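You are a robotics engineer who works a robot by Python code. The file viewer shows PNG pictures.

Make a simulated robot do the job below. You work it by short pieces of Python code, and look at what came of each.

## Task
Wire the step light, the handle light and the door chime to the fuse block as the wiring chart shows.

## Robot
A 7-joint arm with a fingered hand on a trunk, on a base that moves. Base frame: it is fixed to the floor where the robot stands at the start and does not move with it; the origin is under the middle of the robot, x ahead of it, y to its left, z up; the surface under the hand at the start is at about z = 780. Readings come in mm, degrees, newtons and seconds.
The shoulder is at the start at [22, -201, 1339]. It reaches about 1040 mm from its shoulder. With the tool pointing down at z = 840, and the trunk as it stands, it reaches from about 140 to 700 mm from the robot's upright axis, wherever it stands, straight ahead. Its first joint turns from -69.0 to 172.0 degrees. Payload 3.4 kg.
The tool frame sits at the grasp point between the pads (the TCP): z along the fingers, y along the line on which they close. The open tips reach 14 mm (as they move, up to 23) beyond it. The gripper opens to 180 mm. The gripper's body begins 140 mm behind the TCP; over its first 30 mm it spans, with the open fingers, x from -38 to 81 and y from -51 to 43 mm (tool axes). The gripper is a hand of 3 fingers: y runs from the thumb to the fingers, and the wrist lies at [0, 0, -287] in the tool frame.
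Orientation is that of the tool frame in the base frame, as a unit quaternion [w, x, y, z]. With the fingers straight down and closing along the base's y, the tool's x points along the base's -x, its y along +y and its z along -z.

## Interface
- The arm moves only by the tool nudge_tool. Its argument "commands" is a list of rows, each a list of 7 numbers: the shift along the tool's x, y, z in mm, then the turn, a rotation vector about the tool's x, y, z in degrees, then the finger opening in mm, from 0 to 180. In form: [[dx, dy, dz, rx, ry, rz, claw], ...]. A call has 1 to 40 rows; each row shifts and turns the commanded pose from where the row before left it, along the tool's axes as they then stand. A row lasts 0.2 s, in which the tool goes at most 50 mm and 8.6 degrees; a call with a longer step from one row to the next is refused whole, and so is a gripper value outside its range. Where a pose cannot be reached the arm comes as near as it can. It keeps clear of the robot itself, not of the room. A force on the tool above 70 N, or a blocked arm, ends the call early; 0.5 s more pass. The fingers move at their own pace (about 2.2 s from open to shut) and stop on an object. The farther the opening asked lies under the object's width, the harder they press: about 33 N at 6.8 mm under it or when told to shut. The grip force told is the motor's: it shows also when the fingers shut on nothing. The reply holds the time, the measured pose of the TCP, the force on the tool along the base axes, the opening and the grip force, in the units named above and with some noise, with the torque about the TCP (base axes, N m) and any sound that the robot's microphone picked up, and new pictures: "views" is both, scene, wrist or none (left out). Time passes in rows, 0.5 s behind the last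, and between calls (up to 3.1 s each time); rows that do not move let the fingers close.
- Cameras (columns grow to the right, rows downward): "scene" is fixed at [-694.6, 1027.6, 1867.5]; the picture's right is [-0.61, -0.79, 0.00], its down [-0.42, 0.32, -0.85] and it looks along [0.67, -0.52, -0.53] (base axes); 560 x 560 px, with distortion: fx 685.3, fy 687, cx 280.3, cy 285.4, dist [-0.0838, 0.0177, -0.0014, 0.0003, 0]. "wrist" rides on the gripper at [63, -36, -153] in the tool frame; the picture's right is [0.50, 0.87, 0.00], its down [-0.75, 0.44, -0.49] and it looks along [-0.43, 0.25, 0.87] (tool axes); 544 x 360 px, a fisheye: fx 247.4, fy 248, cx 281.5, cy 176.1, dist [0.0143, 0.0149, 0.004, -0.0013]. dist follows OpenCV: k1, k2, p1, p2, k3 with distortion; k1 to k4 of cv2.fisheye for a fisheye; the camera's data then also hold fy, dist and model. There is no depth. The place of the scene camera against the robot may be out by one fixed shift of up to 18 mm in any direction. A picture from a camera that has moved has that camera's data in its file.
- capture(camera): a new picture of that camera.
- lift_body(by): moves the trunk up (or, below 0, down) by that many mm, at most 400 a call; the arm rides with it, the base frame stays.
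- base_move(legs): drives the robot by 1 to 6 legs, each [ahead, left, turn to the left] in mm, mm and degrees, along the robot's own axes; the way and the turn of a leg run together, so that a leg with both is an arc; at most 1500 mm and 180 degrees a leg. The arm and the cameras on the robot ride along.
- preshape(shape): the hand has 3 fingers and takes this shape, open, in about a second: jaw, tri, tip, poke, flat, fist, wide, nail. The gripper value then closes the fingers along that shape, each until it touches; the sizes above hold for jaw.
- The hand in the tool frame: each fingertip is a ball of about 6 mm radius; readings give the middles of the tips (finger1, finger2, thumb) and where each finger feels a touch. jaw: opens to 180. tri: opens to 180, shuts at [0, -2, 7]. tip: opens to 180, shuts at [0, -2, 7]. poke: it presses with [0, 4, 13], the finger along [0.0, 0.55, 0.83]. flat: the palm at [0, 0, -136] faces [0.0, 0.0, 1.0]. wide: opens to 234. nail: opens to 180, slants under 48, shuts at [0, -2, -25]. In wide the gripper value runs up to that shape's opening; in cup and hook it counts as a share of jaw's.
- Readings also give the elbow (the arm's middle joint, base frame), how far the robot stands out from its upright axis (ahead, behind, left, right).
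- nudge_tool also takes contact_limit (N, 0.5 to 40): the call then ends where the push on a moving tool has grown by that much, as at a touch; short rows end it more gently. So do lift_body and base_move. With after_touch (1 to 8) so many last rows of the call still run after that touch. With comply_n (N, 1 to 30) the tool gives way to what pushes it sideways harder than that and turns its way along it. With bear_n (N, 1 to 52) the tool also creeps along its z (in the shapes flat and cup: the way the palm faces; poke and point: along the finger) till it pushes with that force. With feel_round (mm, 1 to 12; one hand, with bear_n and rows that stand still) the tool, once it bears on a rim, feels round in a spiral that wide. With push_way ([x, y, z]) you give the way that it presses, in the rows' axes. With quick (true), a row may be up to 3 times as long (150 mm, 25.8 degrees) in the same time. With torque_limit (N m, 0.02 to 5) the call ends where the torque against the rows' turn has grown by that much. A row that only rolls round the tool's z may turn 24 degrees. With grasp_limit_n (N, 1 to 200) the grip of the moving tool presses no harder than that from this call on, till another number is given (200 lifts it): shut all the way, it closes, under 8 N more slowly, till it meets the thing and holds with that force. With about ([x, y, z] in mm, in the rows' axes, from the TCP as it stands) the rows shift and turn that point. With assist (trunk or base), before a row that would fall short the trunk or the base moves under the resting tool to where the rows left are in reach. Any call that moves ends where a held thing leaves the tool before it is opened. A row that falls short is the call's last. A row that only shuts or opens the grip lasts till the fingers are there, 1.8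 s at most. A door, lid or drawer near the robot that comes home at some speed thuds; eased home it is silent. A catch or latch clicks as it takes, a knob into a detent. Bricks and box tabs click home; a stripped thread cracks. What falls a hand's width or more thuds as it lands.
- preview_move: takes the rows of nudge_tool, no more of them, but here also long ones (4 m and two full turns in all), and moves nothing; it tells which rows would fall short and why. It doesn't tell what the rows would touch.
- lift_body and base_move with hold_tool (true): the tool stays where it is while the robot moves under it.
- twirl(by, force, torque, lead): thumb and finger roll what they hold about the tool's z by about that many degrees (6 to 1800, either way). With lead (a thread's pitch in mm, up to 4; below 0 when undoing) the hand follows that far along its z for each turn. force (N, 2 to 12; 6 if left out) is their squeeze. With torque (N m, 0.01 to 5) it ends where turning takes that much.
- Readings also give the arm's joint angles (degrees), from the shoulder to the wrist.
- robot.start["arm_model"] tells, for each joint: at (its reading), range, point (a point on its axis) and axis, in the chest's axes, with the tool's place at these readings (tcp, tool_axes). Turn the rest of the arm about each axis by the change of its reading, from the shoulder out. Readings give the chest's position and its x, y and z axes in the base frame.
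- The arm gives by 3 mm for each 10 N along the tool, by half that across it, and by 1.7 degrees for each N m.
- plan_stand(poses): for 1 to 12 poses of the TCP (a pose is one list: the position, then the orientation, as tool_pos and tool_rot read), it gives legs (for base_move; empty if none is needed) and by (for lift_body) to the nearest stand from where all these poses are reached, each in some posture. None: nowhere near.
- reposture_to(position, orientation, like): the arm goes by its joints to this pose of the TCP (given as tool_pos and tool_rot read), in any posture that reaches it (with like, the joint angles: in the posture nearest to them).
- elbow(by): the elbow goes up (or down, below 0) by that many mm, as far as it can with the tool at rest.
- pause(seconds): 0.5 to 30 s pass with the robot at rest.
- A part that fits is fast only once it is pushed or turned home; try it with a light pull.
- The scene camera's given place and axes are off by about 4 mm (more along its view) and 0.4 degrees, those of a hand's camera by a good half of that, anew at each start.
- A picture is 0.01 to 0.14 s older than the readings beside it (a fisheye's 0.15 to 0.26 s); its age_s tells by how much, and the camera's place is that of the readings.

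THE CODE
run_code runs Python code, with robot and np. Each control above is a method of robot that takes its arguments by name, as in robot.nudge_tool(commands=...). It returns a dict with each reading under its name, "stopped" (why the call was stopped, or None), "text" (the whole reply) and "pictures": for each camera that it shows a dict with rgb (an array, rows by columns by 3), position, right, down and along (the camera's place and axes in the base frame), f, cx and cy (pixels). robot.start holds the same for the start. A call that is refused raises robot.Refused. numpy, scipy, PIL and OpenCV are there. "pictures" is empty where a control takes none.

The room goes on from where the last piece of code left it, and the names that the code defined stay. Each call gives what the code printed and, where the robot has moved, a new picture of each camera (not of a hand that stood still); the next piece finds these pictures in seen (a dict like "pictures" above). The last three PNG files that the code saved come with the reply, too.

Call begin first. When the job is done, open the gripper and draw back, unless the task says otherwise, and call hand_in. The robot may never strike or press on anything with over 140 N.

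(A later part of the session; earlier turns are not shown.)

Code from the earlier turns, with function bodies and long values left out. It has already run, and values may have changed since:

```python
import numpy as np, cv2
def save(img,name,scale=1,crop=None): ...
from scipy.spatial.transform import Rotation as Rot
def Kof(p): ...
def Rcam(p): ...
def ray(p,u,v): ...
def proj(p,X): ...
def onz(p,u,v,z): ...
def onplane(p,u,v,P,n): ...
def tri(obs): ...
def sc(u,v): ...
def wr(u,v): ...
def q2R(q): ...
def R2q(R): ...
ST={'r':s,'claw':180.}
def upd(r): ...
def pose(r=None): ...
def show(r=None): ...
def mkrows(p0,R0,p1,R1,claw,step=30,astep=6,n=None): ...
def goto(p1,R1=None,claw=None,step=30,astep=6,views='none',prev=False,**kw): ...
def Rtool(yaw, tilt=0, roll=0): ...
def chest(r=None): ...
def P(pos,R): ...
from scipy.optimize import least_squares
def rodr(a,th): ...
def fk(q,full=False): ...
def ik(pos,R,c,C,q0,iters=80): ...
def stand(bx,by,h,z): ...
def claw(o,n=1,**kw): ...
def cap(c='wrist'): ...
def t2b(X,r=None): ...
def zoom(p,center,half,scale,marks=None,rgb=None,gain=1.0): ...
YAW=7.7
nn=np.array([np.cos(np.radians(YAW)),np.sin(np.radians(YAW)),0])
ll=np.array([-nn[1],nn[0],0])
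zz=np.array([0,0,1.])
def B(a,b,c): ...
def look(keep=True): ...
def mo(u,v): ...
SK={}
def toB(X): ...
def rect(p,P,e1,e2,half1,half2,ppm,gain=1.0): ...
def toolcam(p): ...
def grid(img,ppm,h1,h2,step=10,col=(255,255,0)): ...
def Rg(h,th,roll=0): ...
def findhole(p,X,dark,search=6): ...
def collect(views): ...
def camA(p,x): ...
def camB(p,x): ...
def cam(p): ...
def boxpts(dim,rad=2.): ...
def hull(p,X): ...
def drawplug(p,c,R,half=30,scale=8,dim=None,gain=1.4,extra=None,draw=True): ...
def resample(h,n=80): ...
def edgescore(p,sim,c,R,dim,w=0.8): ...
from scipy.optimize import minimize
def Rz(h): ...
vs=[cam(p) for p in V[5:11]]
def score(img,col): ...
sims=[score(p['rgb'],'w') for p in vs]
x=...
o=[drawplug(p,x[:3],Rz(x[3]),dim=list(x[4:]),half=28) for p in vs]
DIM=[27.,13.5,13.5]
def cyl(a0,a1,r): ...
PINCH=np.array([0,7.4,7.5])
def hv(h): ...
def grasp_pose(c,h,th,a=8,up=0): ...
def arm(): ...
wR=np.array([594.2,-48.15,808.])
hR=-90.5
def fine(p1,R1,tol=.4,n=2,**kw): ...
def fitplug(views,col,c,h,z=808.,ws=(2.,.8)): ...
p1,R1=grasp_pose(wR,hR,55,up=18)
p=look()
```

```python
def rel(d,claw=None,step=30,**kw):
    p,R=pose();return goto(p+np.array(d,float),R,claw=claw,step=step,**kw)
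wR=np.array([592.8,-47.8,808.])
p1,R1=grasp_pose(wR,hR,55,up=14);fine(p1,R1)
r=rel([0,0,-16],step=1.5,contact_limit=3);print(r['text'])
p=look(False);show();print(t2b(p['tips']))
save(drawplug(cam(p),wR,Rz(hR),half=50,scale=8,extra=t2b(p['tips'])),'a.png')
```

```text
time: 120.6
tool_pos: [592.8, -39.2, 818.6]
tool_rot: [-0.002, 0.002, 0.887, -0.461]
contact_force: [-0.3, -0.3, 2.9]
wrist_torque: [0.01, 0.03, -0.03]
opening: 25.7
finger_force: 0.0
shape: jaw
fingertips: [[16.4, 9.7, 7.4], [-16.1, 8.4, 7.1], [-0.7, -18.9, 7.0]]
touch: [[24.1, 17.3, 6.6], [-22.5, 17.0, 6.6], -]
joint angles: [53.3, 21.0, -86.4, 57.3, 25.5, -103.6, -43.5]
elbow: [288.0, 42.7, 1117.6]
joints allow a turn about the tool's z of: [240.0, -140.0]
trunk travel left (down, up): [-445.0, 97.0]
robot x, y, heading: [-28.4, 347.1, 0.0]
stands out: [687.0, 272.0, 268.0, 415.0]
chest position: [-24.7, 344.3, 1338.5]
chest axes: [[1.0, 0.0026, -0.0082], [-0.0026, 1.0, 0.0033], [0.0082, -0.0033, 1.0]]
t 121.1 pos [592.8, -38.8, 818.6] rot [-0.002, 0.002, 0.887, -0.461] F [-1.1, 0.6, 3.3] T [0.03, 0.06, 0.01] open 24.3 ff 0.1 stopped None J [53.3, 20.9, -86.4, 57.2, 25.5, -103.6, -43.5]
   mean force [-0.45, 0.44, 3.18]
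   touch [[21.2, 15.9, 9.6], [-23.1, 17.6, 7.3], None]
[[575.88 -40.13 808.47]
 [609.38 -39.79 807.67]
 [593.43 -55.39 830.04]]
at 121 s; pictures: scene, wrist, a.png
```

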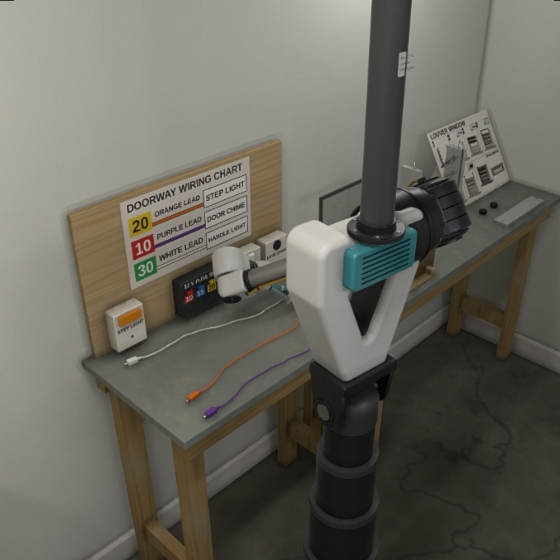

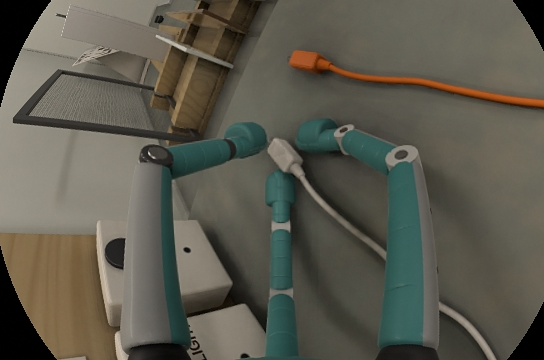

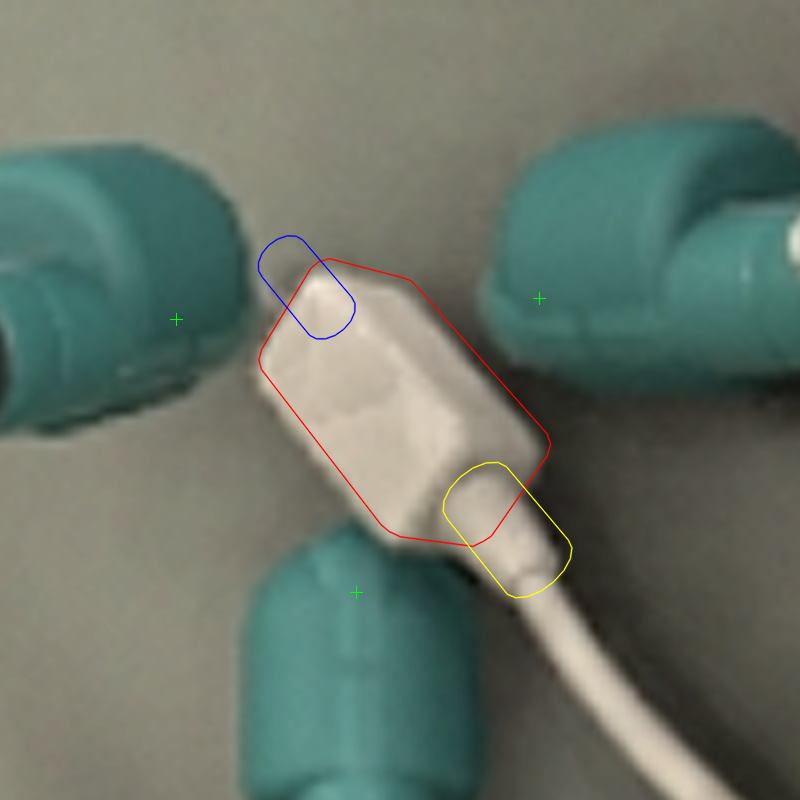

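```python
rel([0,-1,0.3])
o=[]
for op in (18,14,10):
    r=claw(op,2);p=look(False);show();print(p['tips']);print(t2b(p['tips']))
    o.append(drawplug(cam(p),wR,Rz(hR),half=40,scale=6,extra=t2b(p['tips'])))
save(np.hstack(o),'a.png')
```

```text
t 123.4 pos [592.7, -39.5, 816.7] rot [-0.001, 0.004, 0.888, -0.46] F [0.7, -0.5, 2.6] T [0.02, 0.01, 0.01] open 16.3 ff 0.1 stopped None J [53.3, 21.1, -86.4, 57.3, 25.5, -103.5, -43.5]
   mean force [-0.29, -0.12, 1.95]
   touch [[20.8, 15.6, 7.4], [-19.8, 15.7, 7.6], None]
[[13.8, 7.6, 7.8], [-13.0, 7.5, 8.5], [-0.7, -16.1, 7.1]]
[[578.9  -41.38 805.97]
 [605.7  -42.22 805.7 ]
 [593.26 -54.59 825.76]]
t 125.0 pos [592.7, -39.5, 816.2] rot [-0.001, 0.003, 0.887, -0.461] F [-0.6, 0.2, 0.2] T [0.05, 0.02, -0.03] open 13.5 ff 0.0 stopped None J [53.3, 21.0, -86.4, 57.2, 25.5, -103.5, -43.5]
   mean force [-0.08, 0.3, 1.2]
   touch [[11.2, 8.3, 7.7], [-9.1, 9.5, 7.0], None]
[[12.4, 6.8, 7.2], [-11.9, 6.9, 7.4], [-0.2, -13.8, 7.9]]
[[580.3  -41.41 806.49]
 [604.6  -41.67 806.31]
 [592.8  -53.9  822.95]]
t 126.7 pos [592.1, -40.1, 817.8] rot [-0.001, 0.003, 0.887, -0.461] F [0.1, 0.9, -0.4] T [-0.01, -0.01, -0.02] open 9.2 ff 0.0 stopped None J [53.3, 21.0, -86.4, 57.3, 25.5, -103.5, -43.5]
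   mean force [-0.04, 0.45, -0.27]
   touch [[6.8, 5.6, 7.7], [-7.1, 5.8, 8.1], None]
[[12.2, 5.7, 9.0], [-12.0, 6.2, 7.7], [0.3, -12.2, 7.9]]
[[579.88 -44.11 807.95]
 [604.09 -42.91 808.31]
 [591.71 -53.57 823.24]]
at 127 s; pictures: scene, wrist, a.png
```

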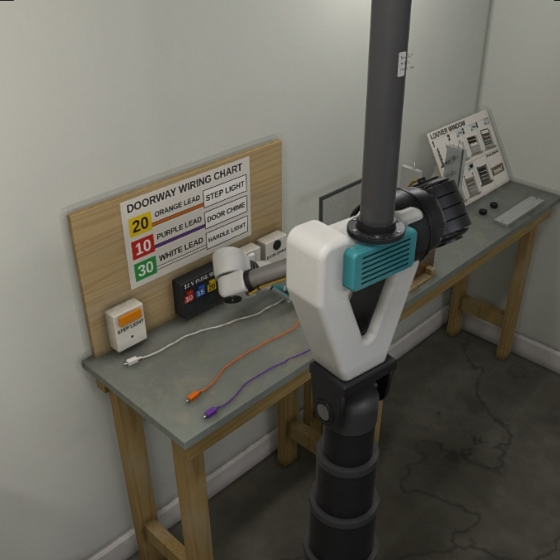

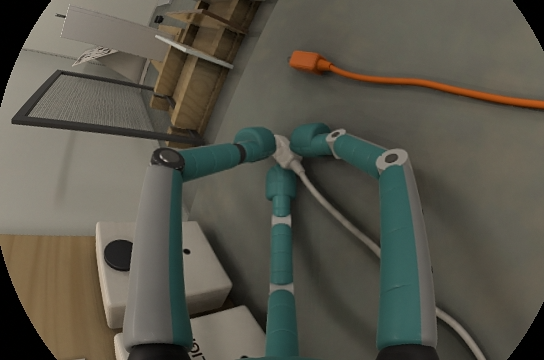

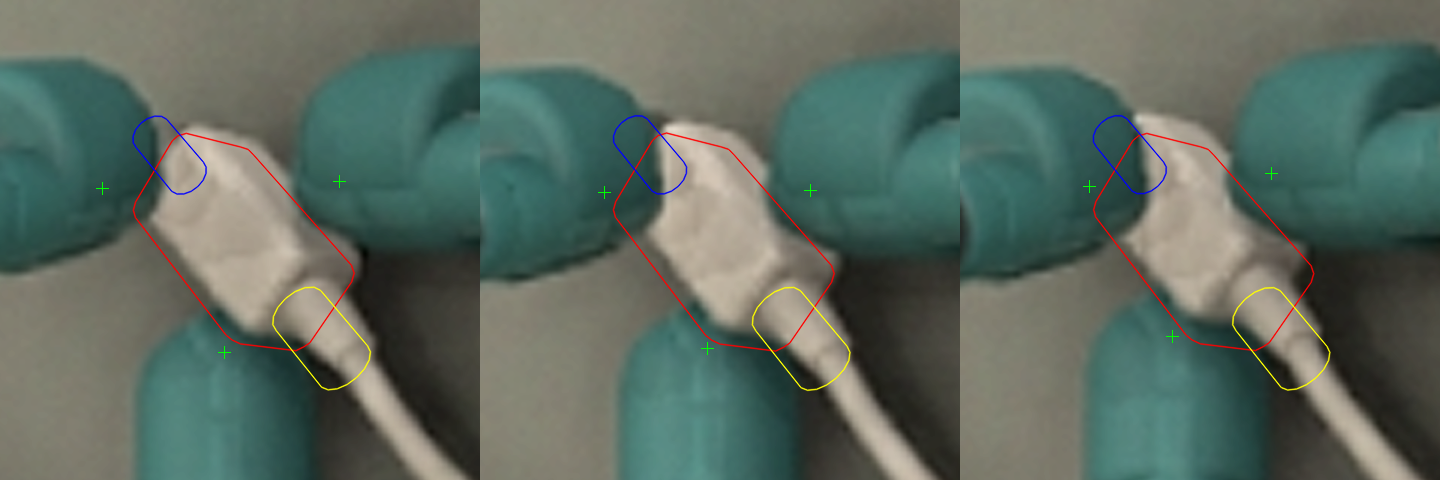

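```python
o=[]
for op in (6,3,0):
    r=claw(op,2,grasp_limit_n=20);p=look(False);show();print(p['tips']);print(t2b(p['tips']))
    o.append(drawplug(cam(p),wR,Rz(hR),half=40,scale=6,extra=t2b(p['tips'])))
    if ST['r']['finger_force']>12: break
save(np.hstack(o),'a.png')
```

```text
t 128.3 pos [592.1, -40.1, 817.9] rot [-0.001, 0.003, 0.887, -0.461] F [1.5, -0.9, -0.2] T [-0.02, 0.03, 0.0] open 9.1 ff 16.5 stopped None J [53.3, 21.0, -86.4, 57.3, 25.5, -103.5, -43.5]
   mean force [0.49, -0.5, -0.4]
   touch [[7.2, 3.9, 7.1], [-7.1, 4.7, 6.8], [0.4, -1.6, 7.0]]
[[10.3, 3.9, 7.3], [-9.4, 4.3, 7.2], [0.5, -5.2, 4.2]]
[[581.78 -43.77 810.5 ]
 [601.49 -43.58 810.25]
 [591.56 -46.52 819.74]]
at 128 s; pictures: scene, wrist, a.png
```

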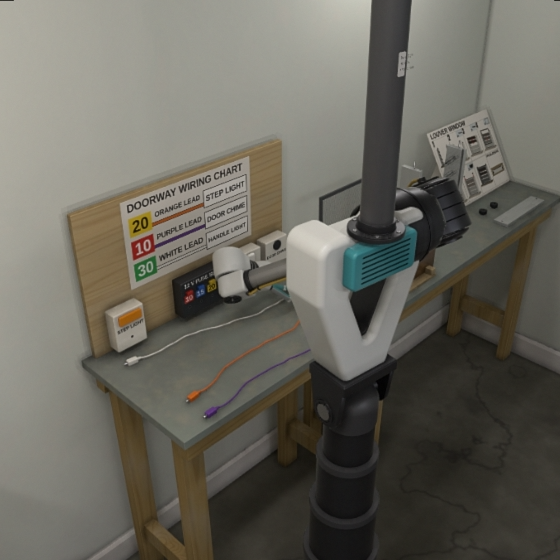

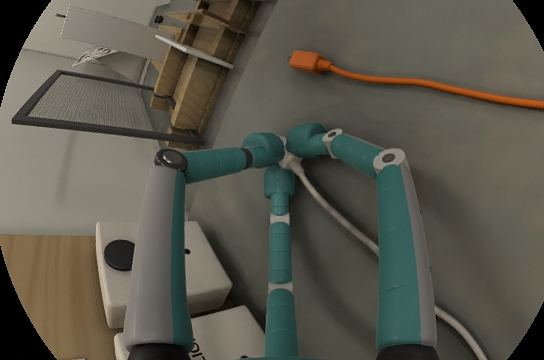

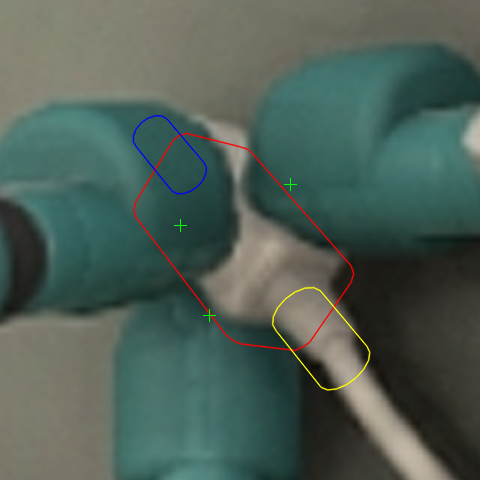

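```python
pa=look(False)
r=rel([0,0,35],step=6);pb=look(False);show();print(pb['tips'])
save(np.hstack([zoom(q,(282,152),35,10,gain=1.7) for q in (pa,pb)]),'a.png')
```

```text
t 131.0 pos [592.5, -40.5, 852.8] rot [-0.005, 0.004, 0.887, -0.461] F [1.0, -0.3, -0.6] T [-0.02, 0.01, -0.04] open 7.7 ff 12.3 stopped None J [54.7, 23.6, -84.4, 63.4, 25.5, -108.4, -44.5]
   mean force [0.18, 0.18, -0.37]
   touch [[7.2, 5.1, 6.7], [-6.9, 5.3, 7.1], [1.2, -0.8, 8.0]]
[[9.9, 5.3, 6.8], [-11.1, 5.5, 6.5], [0.5, -5.2, 4.2]]
at 131 s; pictures: scene, wrist, a.png
```

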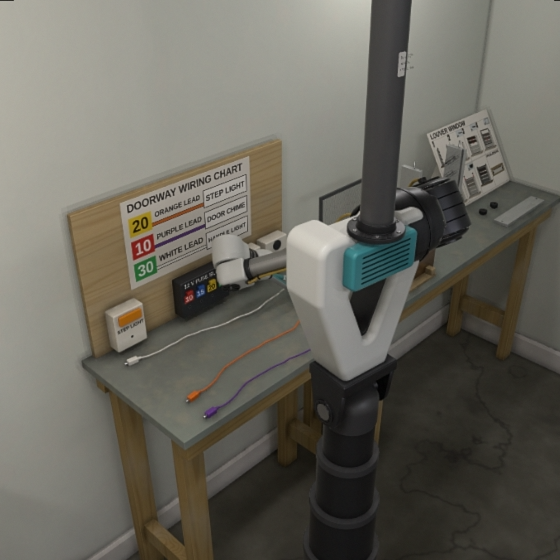

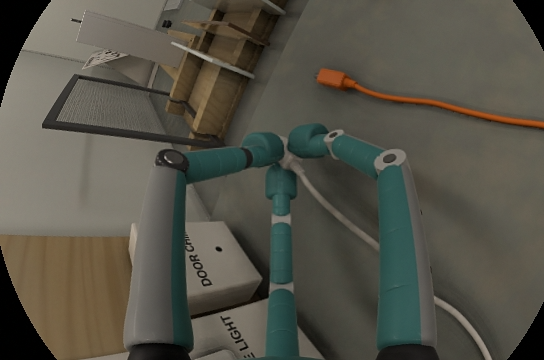

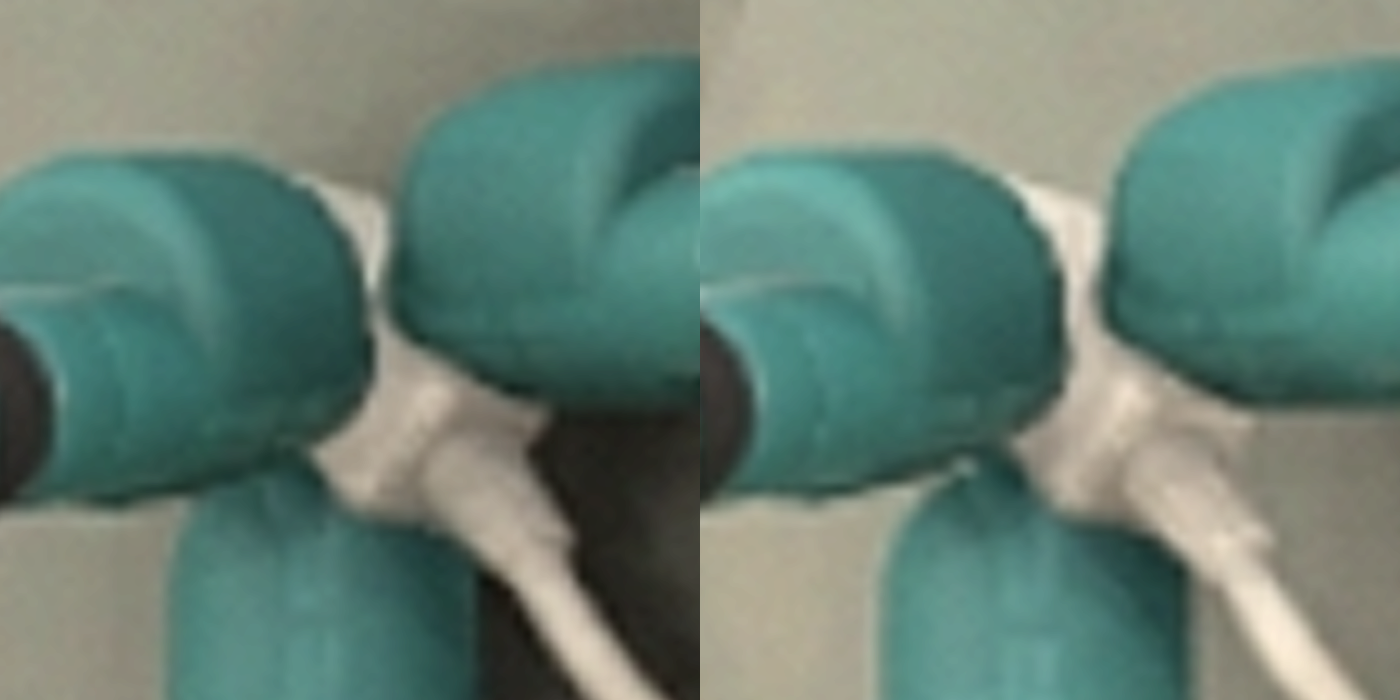

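```python
def tcam(p):
    q=dict(p);q['tp']=np.zeros(3);q['tR']=np.eye(3);return cam(q)
def inhand(x):
    # x: lateral, axial, up offsets of the body's centre from the pinch point; yaw,pitch(up),roll in deg, for tilt TH
    R0=Rg(0,TH).T
    R=R0@Rot.from_euler('zyx',[x[3],-x[4],x[5]],degrees=True).as_matrix()
    return PINCH+R0@np.array([x[1],x[0],x[2]]),R
TH=55
def avgpic(n=4):
    p=look(False);acc=p['rgb'].astype(float)
    for i in range(n-1): acc+=look(False)['rgb']
    p['rgb']=(acc/n+.5).astype(np.uint8);return p
pb=avgpic()
def wire(p,c,R,cen=(282,152),half=30,scale=12,gain=1.7,draw=True):
    im=zoom(p,cen,half,scale,gain=gain);cen=np.array(cen)
    def pl(X,col,closed=True): cv2.polylines(im,[np.round((proj(p,c+np.array(X)@R.T)-cen+half)*scale*16).astype(np.int32)],closed,col,1,cv2.LINE_AA,4)
    if draw:
        for X,col in((boxpts(DIM),(255,0,0)),(cyl(13.5,23,2.75),(0,0,255)),(np.vstack([cyl(-13.5,-13.5,3.7),cyl(-23,-23,3.)]),(255,255,0))):
            h=(hull(p,c+X@R.T)-cen+half)*scale;cv2.polylines(im,[np.round(h*16).astype(np.int32)],True,col,1,cv2.LINE_AA,4)
        k=6.2;pl([[-13,k,k],[-13,-k,k],[-13,-k,-k],[-13,k,-k]],(255,100,0));pl([[-13,-k,k],[13,-k,k]],(255,100,0),False)
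    return im
x0=np.array([0,5.5,0,0,0,0.])
print(inhand(x0))
save(np.hstack([wire(tcam(pb),*inhand(x0)),wire(tcam(pb),*inhand(x0),draw=False)]),'a.png')
f=pb['rgb'].astype(int)
for (u,v) in [(281,138),(284,146),(287,158),(295,166),(282,163),(300,175),(270,150),(305,140),(282,125),(305,160),(262,172)]: print(u,v,f[v,u])
```

```text
(array([ 0.  ,  4.25, 12.01]), array([[ 0.  , -1.  ,  0.  ],
       [-0.57,  0.  , -0.82],
       [ 0.82,  0.  , -0.57]]))
281 138 [113 116 108]
284 146 [99 99 92]
287 158 [115 106  96]
295 166 [117 110 100]
282 163 [92 86 78]
300 175 [126 119 107]
270 150 [37 66 62]
305 140 [50 82 77]
282 125 [96 96 85]
305 160 [72 72 64]
262 172 [93 92 80]
at 133 s; pictures: scene, wrist, a.png
```

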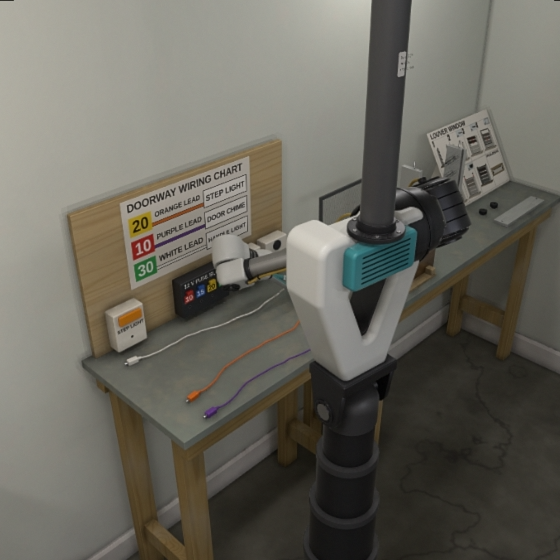

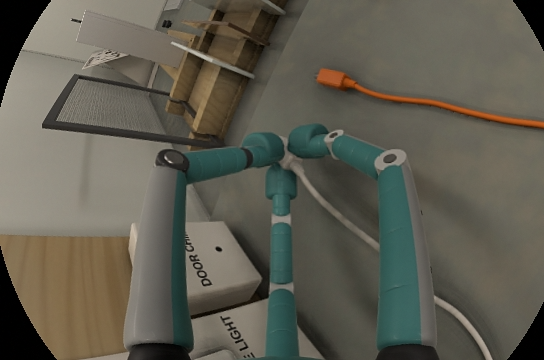

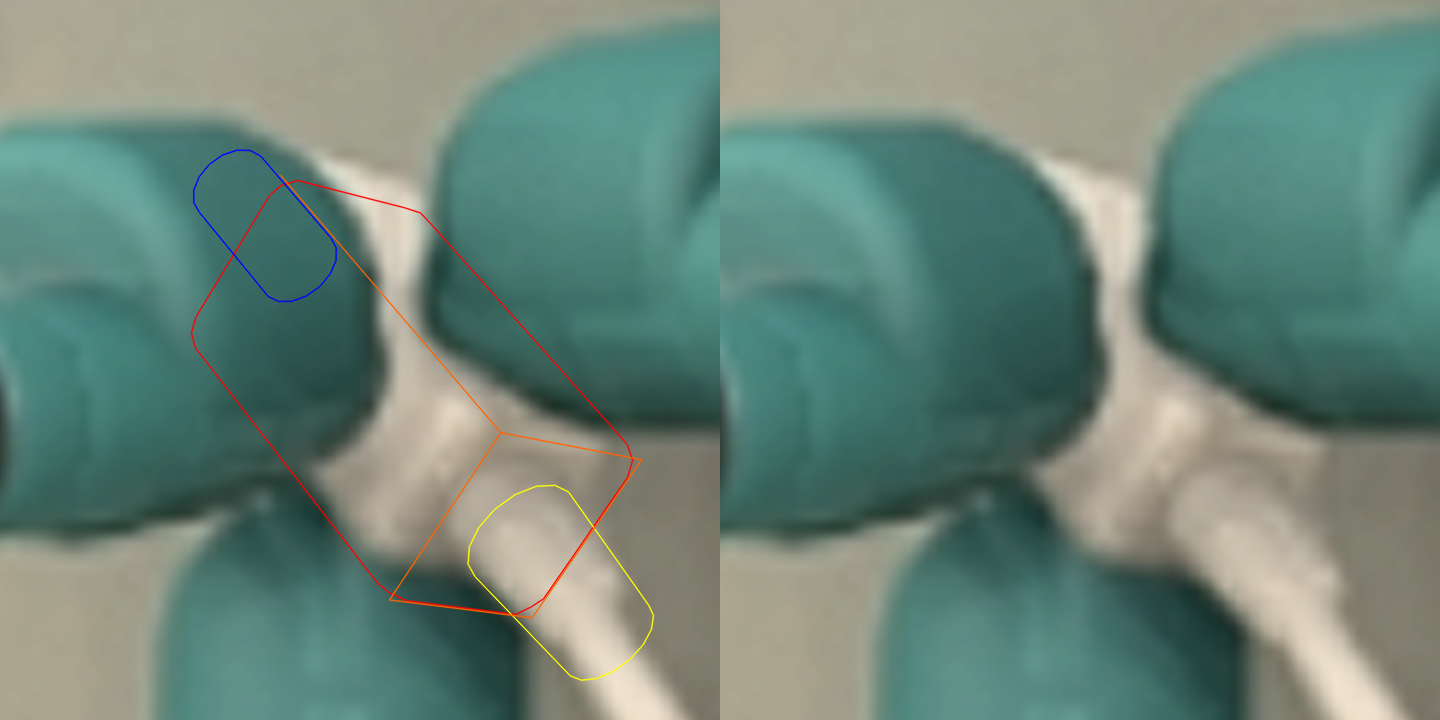

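```python
BOOT=np.vstack([cyl(-13.5,-13.5,3.7),cyl(-23,-23,3.)])
def dist_to_hull(h,pts):
    return np.array([cv2.pointPolygonTest((h*10).astype(np.float32).reshape(-1,1,2),(float(a*10),float(b*10)),True)/10 for a,b in pts])
def z2p(pts,cen=(282,152),half=30,scale=12): return np.array(pts,float)/scale+np.array(cen)-half
def fit_manual(p,body,boot,x0,sig=(0.7,5,3,3,8,5),prior=None,bootend=None):
    q=tcam(p);body=z2p(body);boot=z2p(boot);prior=x0 if prior is None else prior
    def res(x):
        c,R=inhand(x)
        r=[dist_to_hull(hull(q,c+boxpts(DIM)@R.T),body)/.4,dist_to_hull(hull(q,c+BOOT@R.T),boot)/.4,(x-prior)/np.array(sig)]
        return np.concatenate(r)
    o=least_squares(res,x0,diff_step=None,jac=lambda x:np.stack([(res(x+e*.1)-res(x-e*.1))/.2 for e in np.eye(6)],1))
    cov=np.linalg.inv(o.jac.T@o.jac);print('x',o.x,'sd',np.sqrt(np.diag(cov)),'res',o.fun.round(1));return o.x
xh=fit_manual(pb,[(330,155),(365,166),(402,178),(598,422),(606,445),(590,475),(322,487),(345,520),(372,553),(410,566),(445,570)],[(580,510),(612,565),(485,580),(530,622),(615,600),(560,640)],np.array([0,6.5,1.5,0,0,0.]))
save(np.hstack([wire(tcam(pb),*inhand(xh)),wire(tcam(pb),*inhand(xh),draw=False)]),'a.png')
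c,R=inhand(xh);print((np.array(ST['r']['touch'])-c)@R)
```

```text
x [-0.05  9.47 -1.54 -1.82 -1.01  4.2 ] sd [0.51 0.91 1.15 0.72 2.04 2.31] res [ 0.2 -0.2 -0.6  1.5  0.1 -0.7  0.5  0.5 -0.4 -0.8  0.1 -0.3  0.3 -0.3  0.9  0.5  0.5 -0.1  0.6 -1.  -0.6 -0.1  0.8]
[[-8.4  -6.51  4.25]
 [-9.16  7.32  3.1 ]
 [-4.56  0.17  8.89]]
at 133 s; pictures: a.png
```

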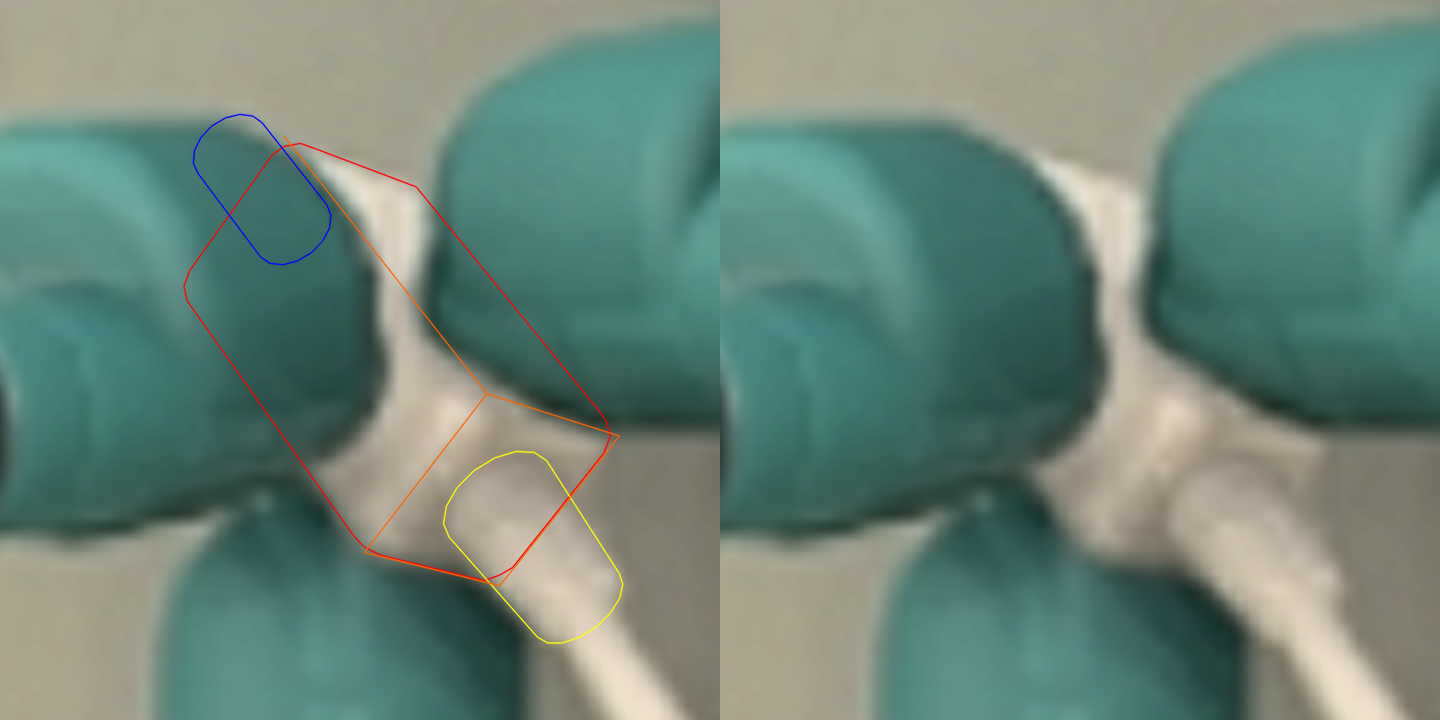

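```python
def touches(n=6):
    T=[]
    for i in range(n):
        r=upd(robot.pause(seconds=0.5));t=r.get('touch')
        if t and all(a is not None for a in t): T.append(t)
    return np.mean(T,0) if T else None
def fit_manual(p,body,boot,x0,T=None,sig=(1.5,5,3,3,8,5),prior=None):
    q=tcam(p);body=z2p(body);boot=z2p(boot);prior=x0 if prior is None else prior
    def res(x):
        c,R=inhand(x)
        r=[dist_to_hull(hull(q,c+boxpts(DIM)@R.T),body)/.4,dist_to_hull(hull(q,c+BOOT@R.T),boot)/.4,(x-prior)/np.array(sig)]
        if T is not None:
            t=(T-c)@R;r.append([(t[0,1]+t[1,1])/2/.5,(t[2,2]-6.9)/.6])
        return np.concatenate(r)
    o=least_squares(res,x0,jac=lambda x:np.stack([(res(x+e*.1)-res(x-e*.1))/.2 for e in np.eye(6)],1))
    cov=np.linalg.inv(o.jac.T@o.jac);print('x',o.x,'sd',np.sqrt(np.diag(cov)),'res',o.fun.round(1));return o.x
T=touches();print(T)
xh=fit_manual(pb,[(330,155),(365,166),(402,178),(598,422),(606,445),(590,475),(322,487),(345,520),(372,553),(410,566),(445,570)],[(580,510),(612,565),(485,580),(530,622),(615,600),(560,640)],np.array([0,6.5,1.5,0,0,0.]),T)
c,R=inhand(xh);print((T-c)@R)
def plugpose(tip,xh,h=YAW,pitch=0):
    # tool pose that puts the pin's tip at tip with the plug level along heading h
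    c,Rp=inhand(xh);c2,Rp2=inhand(np.r_[xh[:5],0]);Rw=Rz(h)@Rot.from_euler('y',-pitch,degrees=True).as_matrix()
    R=Rw@Rp2.T;return np.array(tip)-R@(c+23*Rp[:,0]),R
def tipnow(xh,r=None):
    c,Rp=inhand(xh);return t2b(c+23*Rp[:,0],r)[0]
p1,R1=plugpose(SK['handle']-45*nn+10*zz,xh)
print(goto(p1,R1,prev=True))
r=goto(p1,R1,step=12,astep=4);show()
```

```text
[[ 6.9   4.65  6.92]
 [-6.88  5.15  7.15]
 [ 0.17 -1.33  7.58]]
x [-0.5   8.69 -0.4  -1.48 -0.91  4.96] sd [0.25 0.44 0.51 0.57 1.96 2.08] res [ 0.4 -0.2 -0.7  1.4 -0.1 -0.9  0.9  0.7 -0.4 -0.7  0.3 -0.2  0.5 -0.2  0.9  0.5  0.5 -0.3  0.4 -0.6 -0.5 -0.1  1.   1.1  0.8]
[[-7.48 -6.31  3.41]
 [-7.9   7.37  1.68]
 [-3.75  0.89  7.4 ]]
every row is in reach
fingertips at the last pose, as now bent (base frame): [[625.0, 34.0, 856.0], [621.0, 55.0, 856.0], [627.0, 45.0, 866.0]]
t 141.8 pos [619.6, 44.0, 863.0] rot [-0.359, 0.673, -0.571, 0.303] F [0.9, 0.0, 0.0] T [0.0, -0.01, -0.03] open 7.8 ff 12.9 stopped None J [55.7, 64.1, -103.5, 97.0, -28.3, -28.8, -65.7]
   touch [[6.5, 5.2, 7.0], [-6.4, 4.7, 6.8], [0.3, -0.5, 7.7]]
   joints allow a turn about the tool's z of [360.0, -140.0]
at 142 s; pictures: scene, wrist
```

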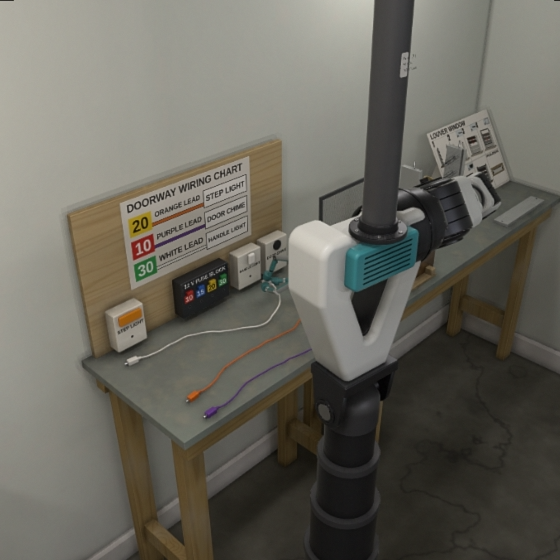

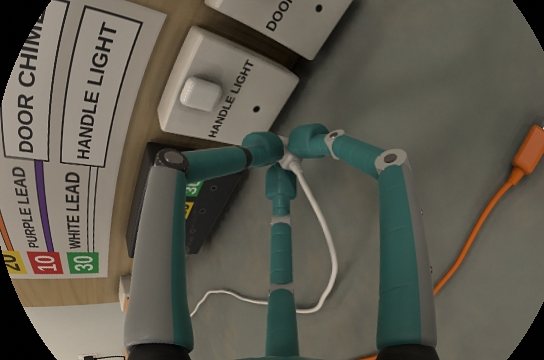

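```python
p1,R1=plugpose(SK['handle']-28*nn,xh)
r=goto(p1,R1,step=8,astep=4);show()
pc=avgpic();f=findhole(cam(pc),SK['handle'],False);print(f and (f[1],toB(f[2])-toB(SK['handle'])),toB(tipnow(xh))-toB(SK['handle']))
save(np.hstack([wire(tcam(pb),*inhand(xh)),wire(tcam(pc),*inhand(xh))]),'a.png')
def avgscene(n=4):
    p=dict(cap('scene'));acc=p['rgb'].astype(float)
    for i in range(n-1): robot.pause(seconds=.5);acc+=cap('scene')['rgb']
    p['rgb']=(acc/n+.5).astype(np.uint8);return p
ps=avgscene();save(np.hstack([zoom(ps,(265,280),35,10,gain=1.4),zoom(pc,(275,140),50,7,gain=1.4)]),'b.png')
```

```text
t 143.0 pos [639.0, 45.3, 855.8] rot [-0.354, 0.672, -0.575, 0.304] F [-0.1, -0.1, -0.5] T [0.0, 0.03, 0.04] open 8.5 ff 10.9 stopped None J [57.5, 61.3, -105.1, 93.4, -26.9, -28.2, -65.3]
   touch [[6.9, 5.8, 6.8], [-6.5, 5.5, 6.8], [-0.5, -0.8, 8.1]]
   joints allow a turn about the tool's z of [360.0, -140.0]
(0.9852657914161682, array([ 0.  , -0.48,  1.35])) [-27.16  -1.11   0.89]
at 147 s; pictures: scene, wrist, a.png, b.png
```

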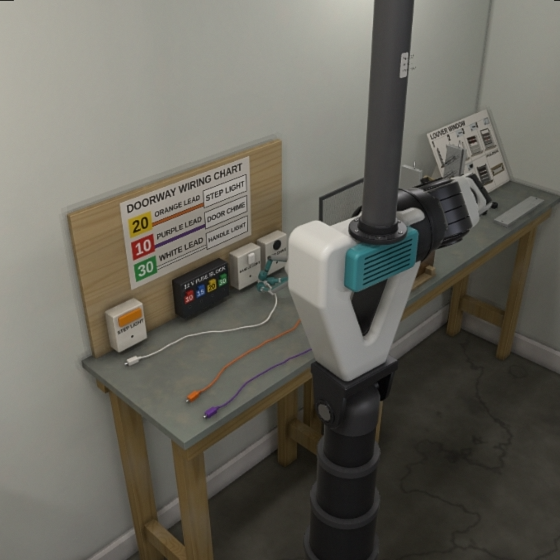

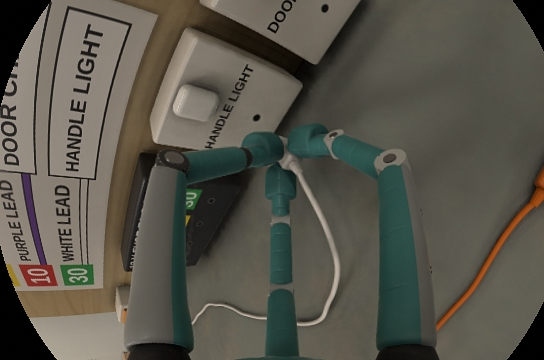

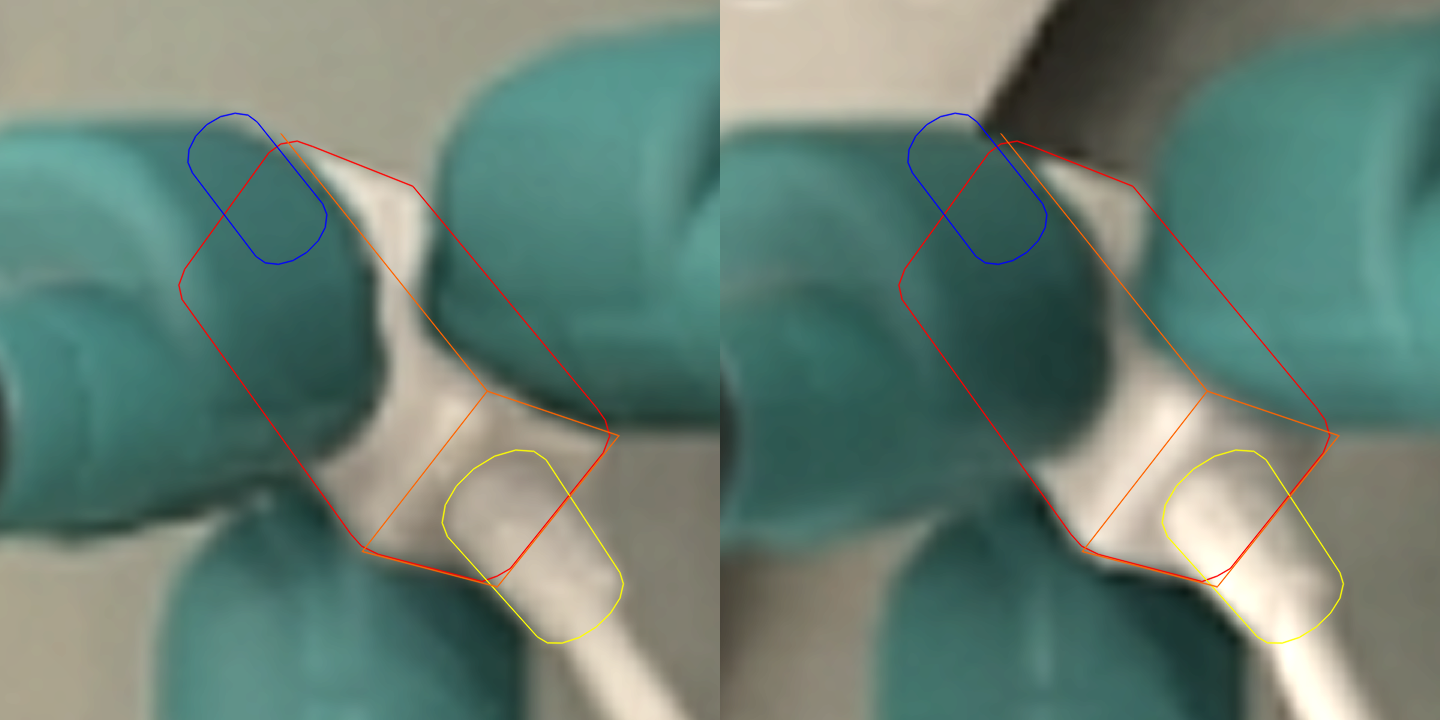

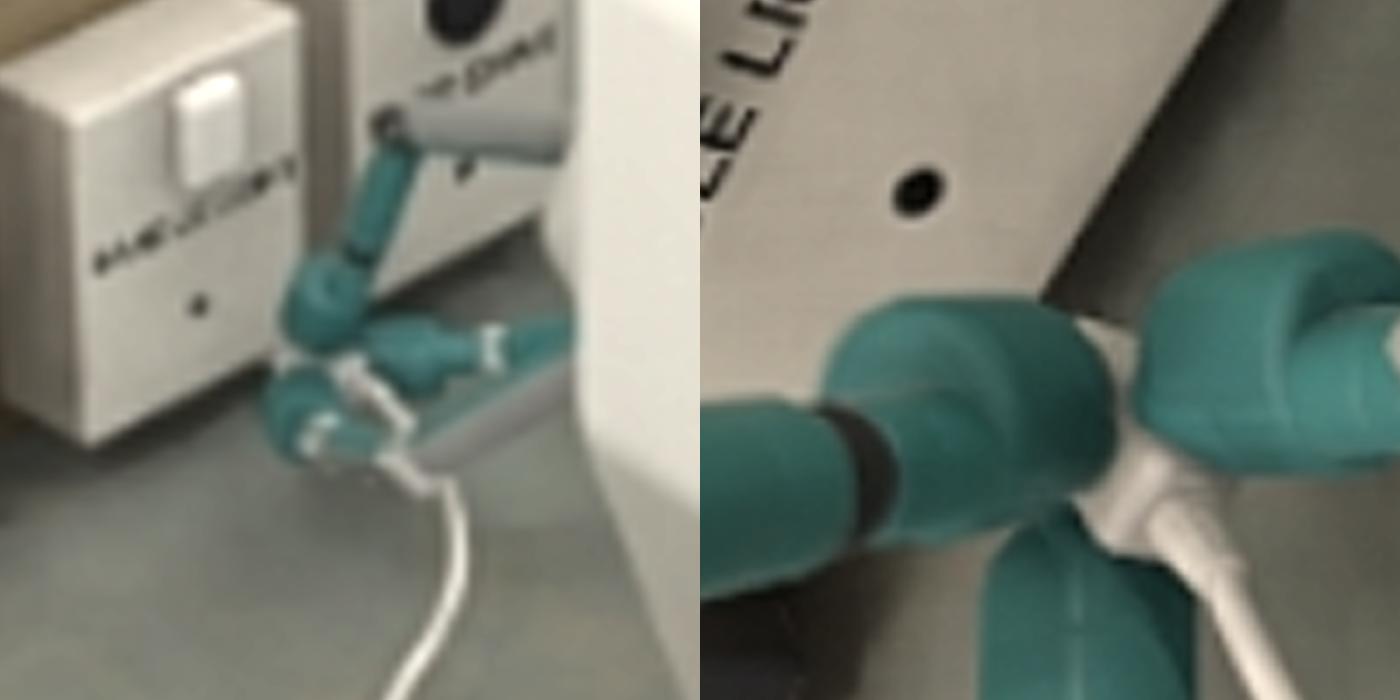

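```python
def relB(a,b,z,**kw): return rel(a*nn+b*ll+z*zz,**kw)
def st(k,xh):
    r=ST['r'];F=np.array(r.get('mean force',r['contact_force']))
    print('tip',toB(tipnow(xh))-toB(SK[k]),'F',np.array([F@nn,F@ll,F[2]]),'ff',r['finger_force'],'op',r['opening'],'stop',r['stopped'],'touch',r.get('touch'),{k:r[k] for k in r if 'sound' in k or 'hear' in k})
relB(20,0.6,0.45,step=5);st('handle',xh)
r=relB(14,0,0,step=1,contact_limit=3);print(r['text']);look(False);st('handle',xh)
pd=look(False);save(np.hstack([wire(tcam(pc),*inhand(xh)),wire(tcam(pd),*inhand(xh),gain=1.3)]),'a.png')
```

```text
tip [-7.9   0.22  0.39] F [-0.5  -0.74 -0.9 ] ff 12.6 op 8.1 stop None touch [[7.0, 5.1, 7.2], [-7.3, 5.3, 7.1], [-0.4, 0.2, 7.1]] {}
STOPPED stopped in row 12: the force on the tool changed by as much as was asked; the commanded pose now lies on the row's line, as far along as the tool got
time: 152.2
tool_pos: [667.2, 50.4, 856.3]
tool_rot: [-0.354, 0.672, -0.575, 0.304]
contact_force: [-1.2, 1.1, 0.6]
wrist_torque: [0.03, 0.0, 0.02]
opening: 6.5
finger_force: 8.1
shape: jaw
fingertips: [[11.2, 5.4, 7.1], [-11.5, 4.3, 7.2], [0.0, -4.7, 6.5]]
touch: [[6.6, 4.8, 6.7], [-7.2, 4.4, 7.3], [-0.6, 0.4, 7.8]]
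joint angles: [59.3, 58.3, -105.4, 89.5, -23.8, -26.6, -66.9]
elbow: [182.6, -162.5, 1210.0]
joints allow a turn about the tool's z of: [360.0, -140.0]
trunk travel left (down, up): [-443.0, 99.0]
robot x, y, heading: [-28.5, 347.1, 0.0]
stands out: [714.0, 271.0, 268.0, 595.0]
chest position: [-25.7, 340.9, 1337.1]
chest axes: [[1.0, 0.0026, -0.0078], [-0.0026, 1.0, 0.0053], [0.0078, -0.0052, 1.0]]
stopped in row 12: the force on the tool changed by as much as was asked; the commanded pose now lies on the row's line, as far along as the tool got
tip [ 1.43 -0.04  1.42] F [-1.19  0.19  0.07] ff 10.2 op 7.9 stop None touch [[7.1, 5.0, 6.9], [-7.6, 4.9, 6.8], [-0.1, -1.4, 8.3]] {}
at 153 s; pictures: scene, wrist, a.png
```

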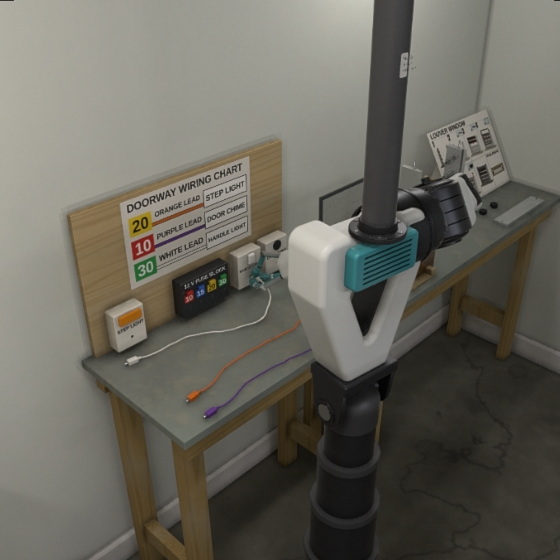

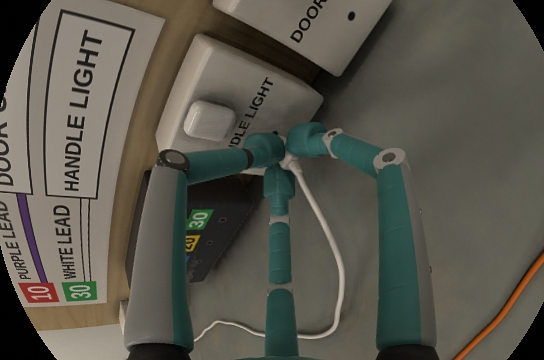

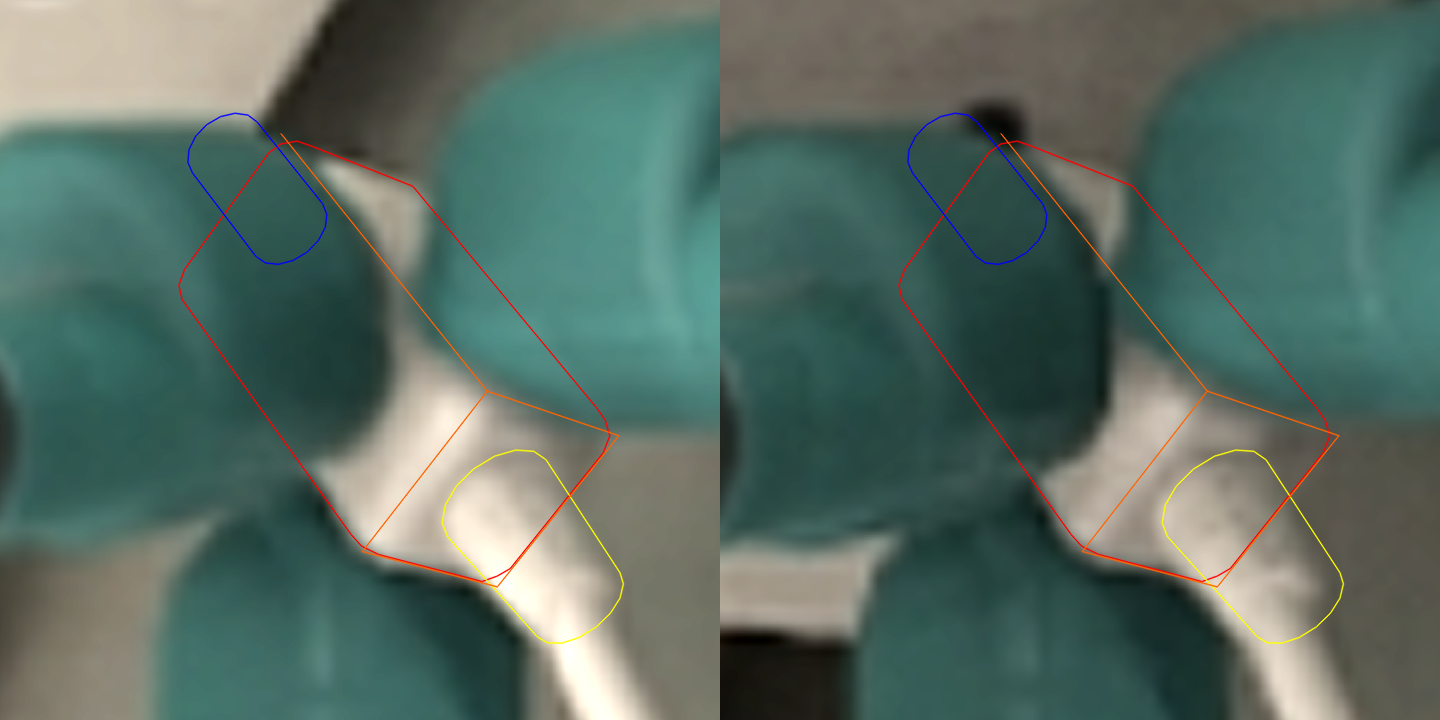

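```python
relB(-3,0,0);relB(0,-1.0,-1.6);look(False);st('handle',xh)
r=relB(8,0,0,step=.8,contact_limit=4);look(False);st('handle',xh)
pe=look(False);save(np.hstack([wire(tcam(pd),*inhand(xh),gain=1.3),wire(tcam(pe),*inhand(xh),gain=1.3)]),'a.png')
```

```text
tip [-1.48 -0.11  1.23] F [-0.27  0.09 -0.26] ff 11.8 op 7.8 stop None touch [[7.3, 3.7, 6.5], [-7.3, 4.3, 6.8], [-0.4, 0.3, 7.2]] {}
STOPPED stopped in row 9: the force on the tool changed by as much as was asked; the commanded pose now lies on the row's line, as far along as the tool got
tip [ 0.61 -0.2   0.67] F [-2.58 -0.36  0.55] ff 8.5 op 7.3 stop None touch [[7.6, 5.2, 6.5], [-7.2, 5.1, 6.8], [-0.2, -0.4, 7.6]] {}
at 159 s; pictures: scene, wrist, a.png
```

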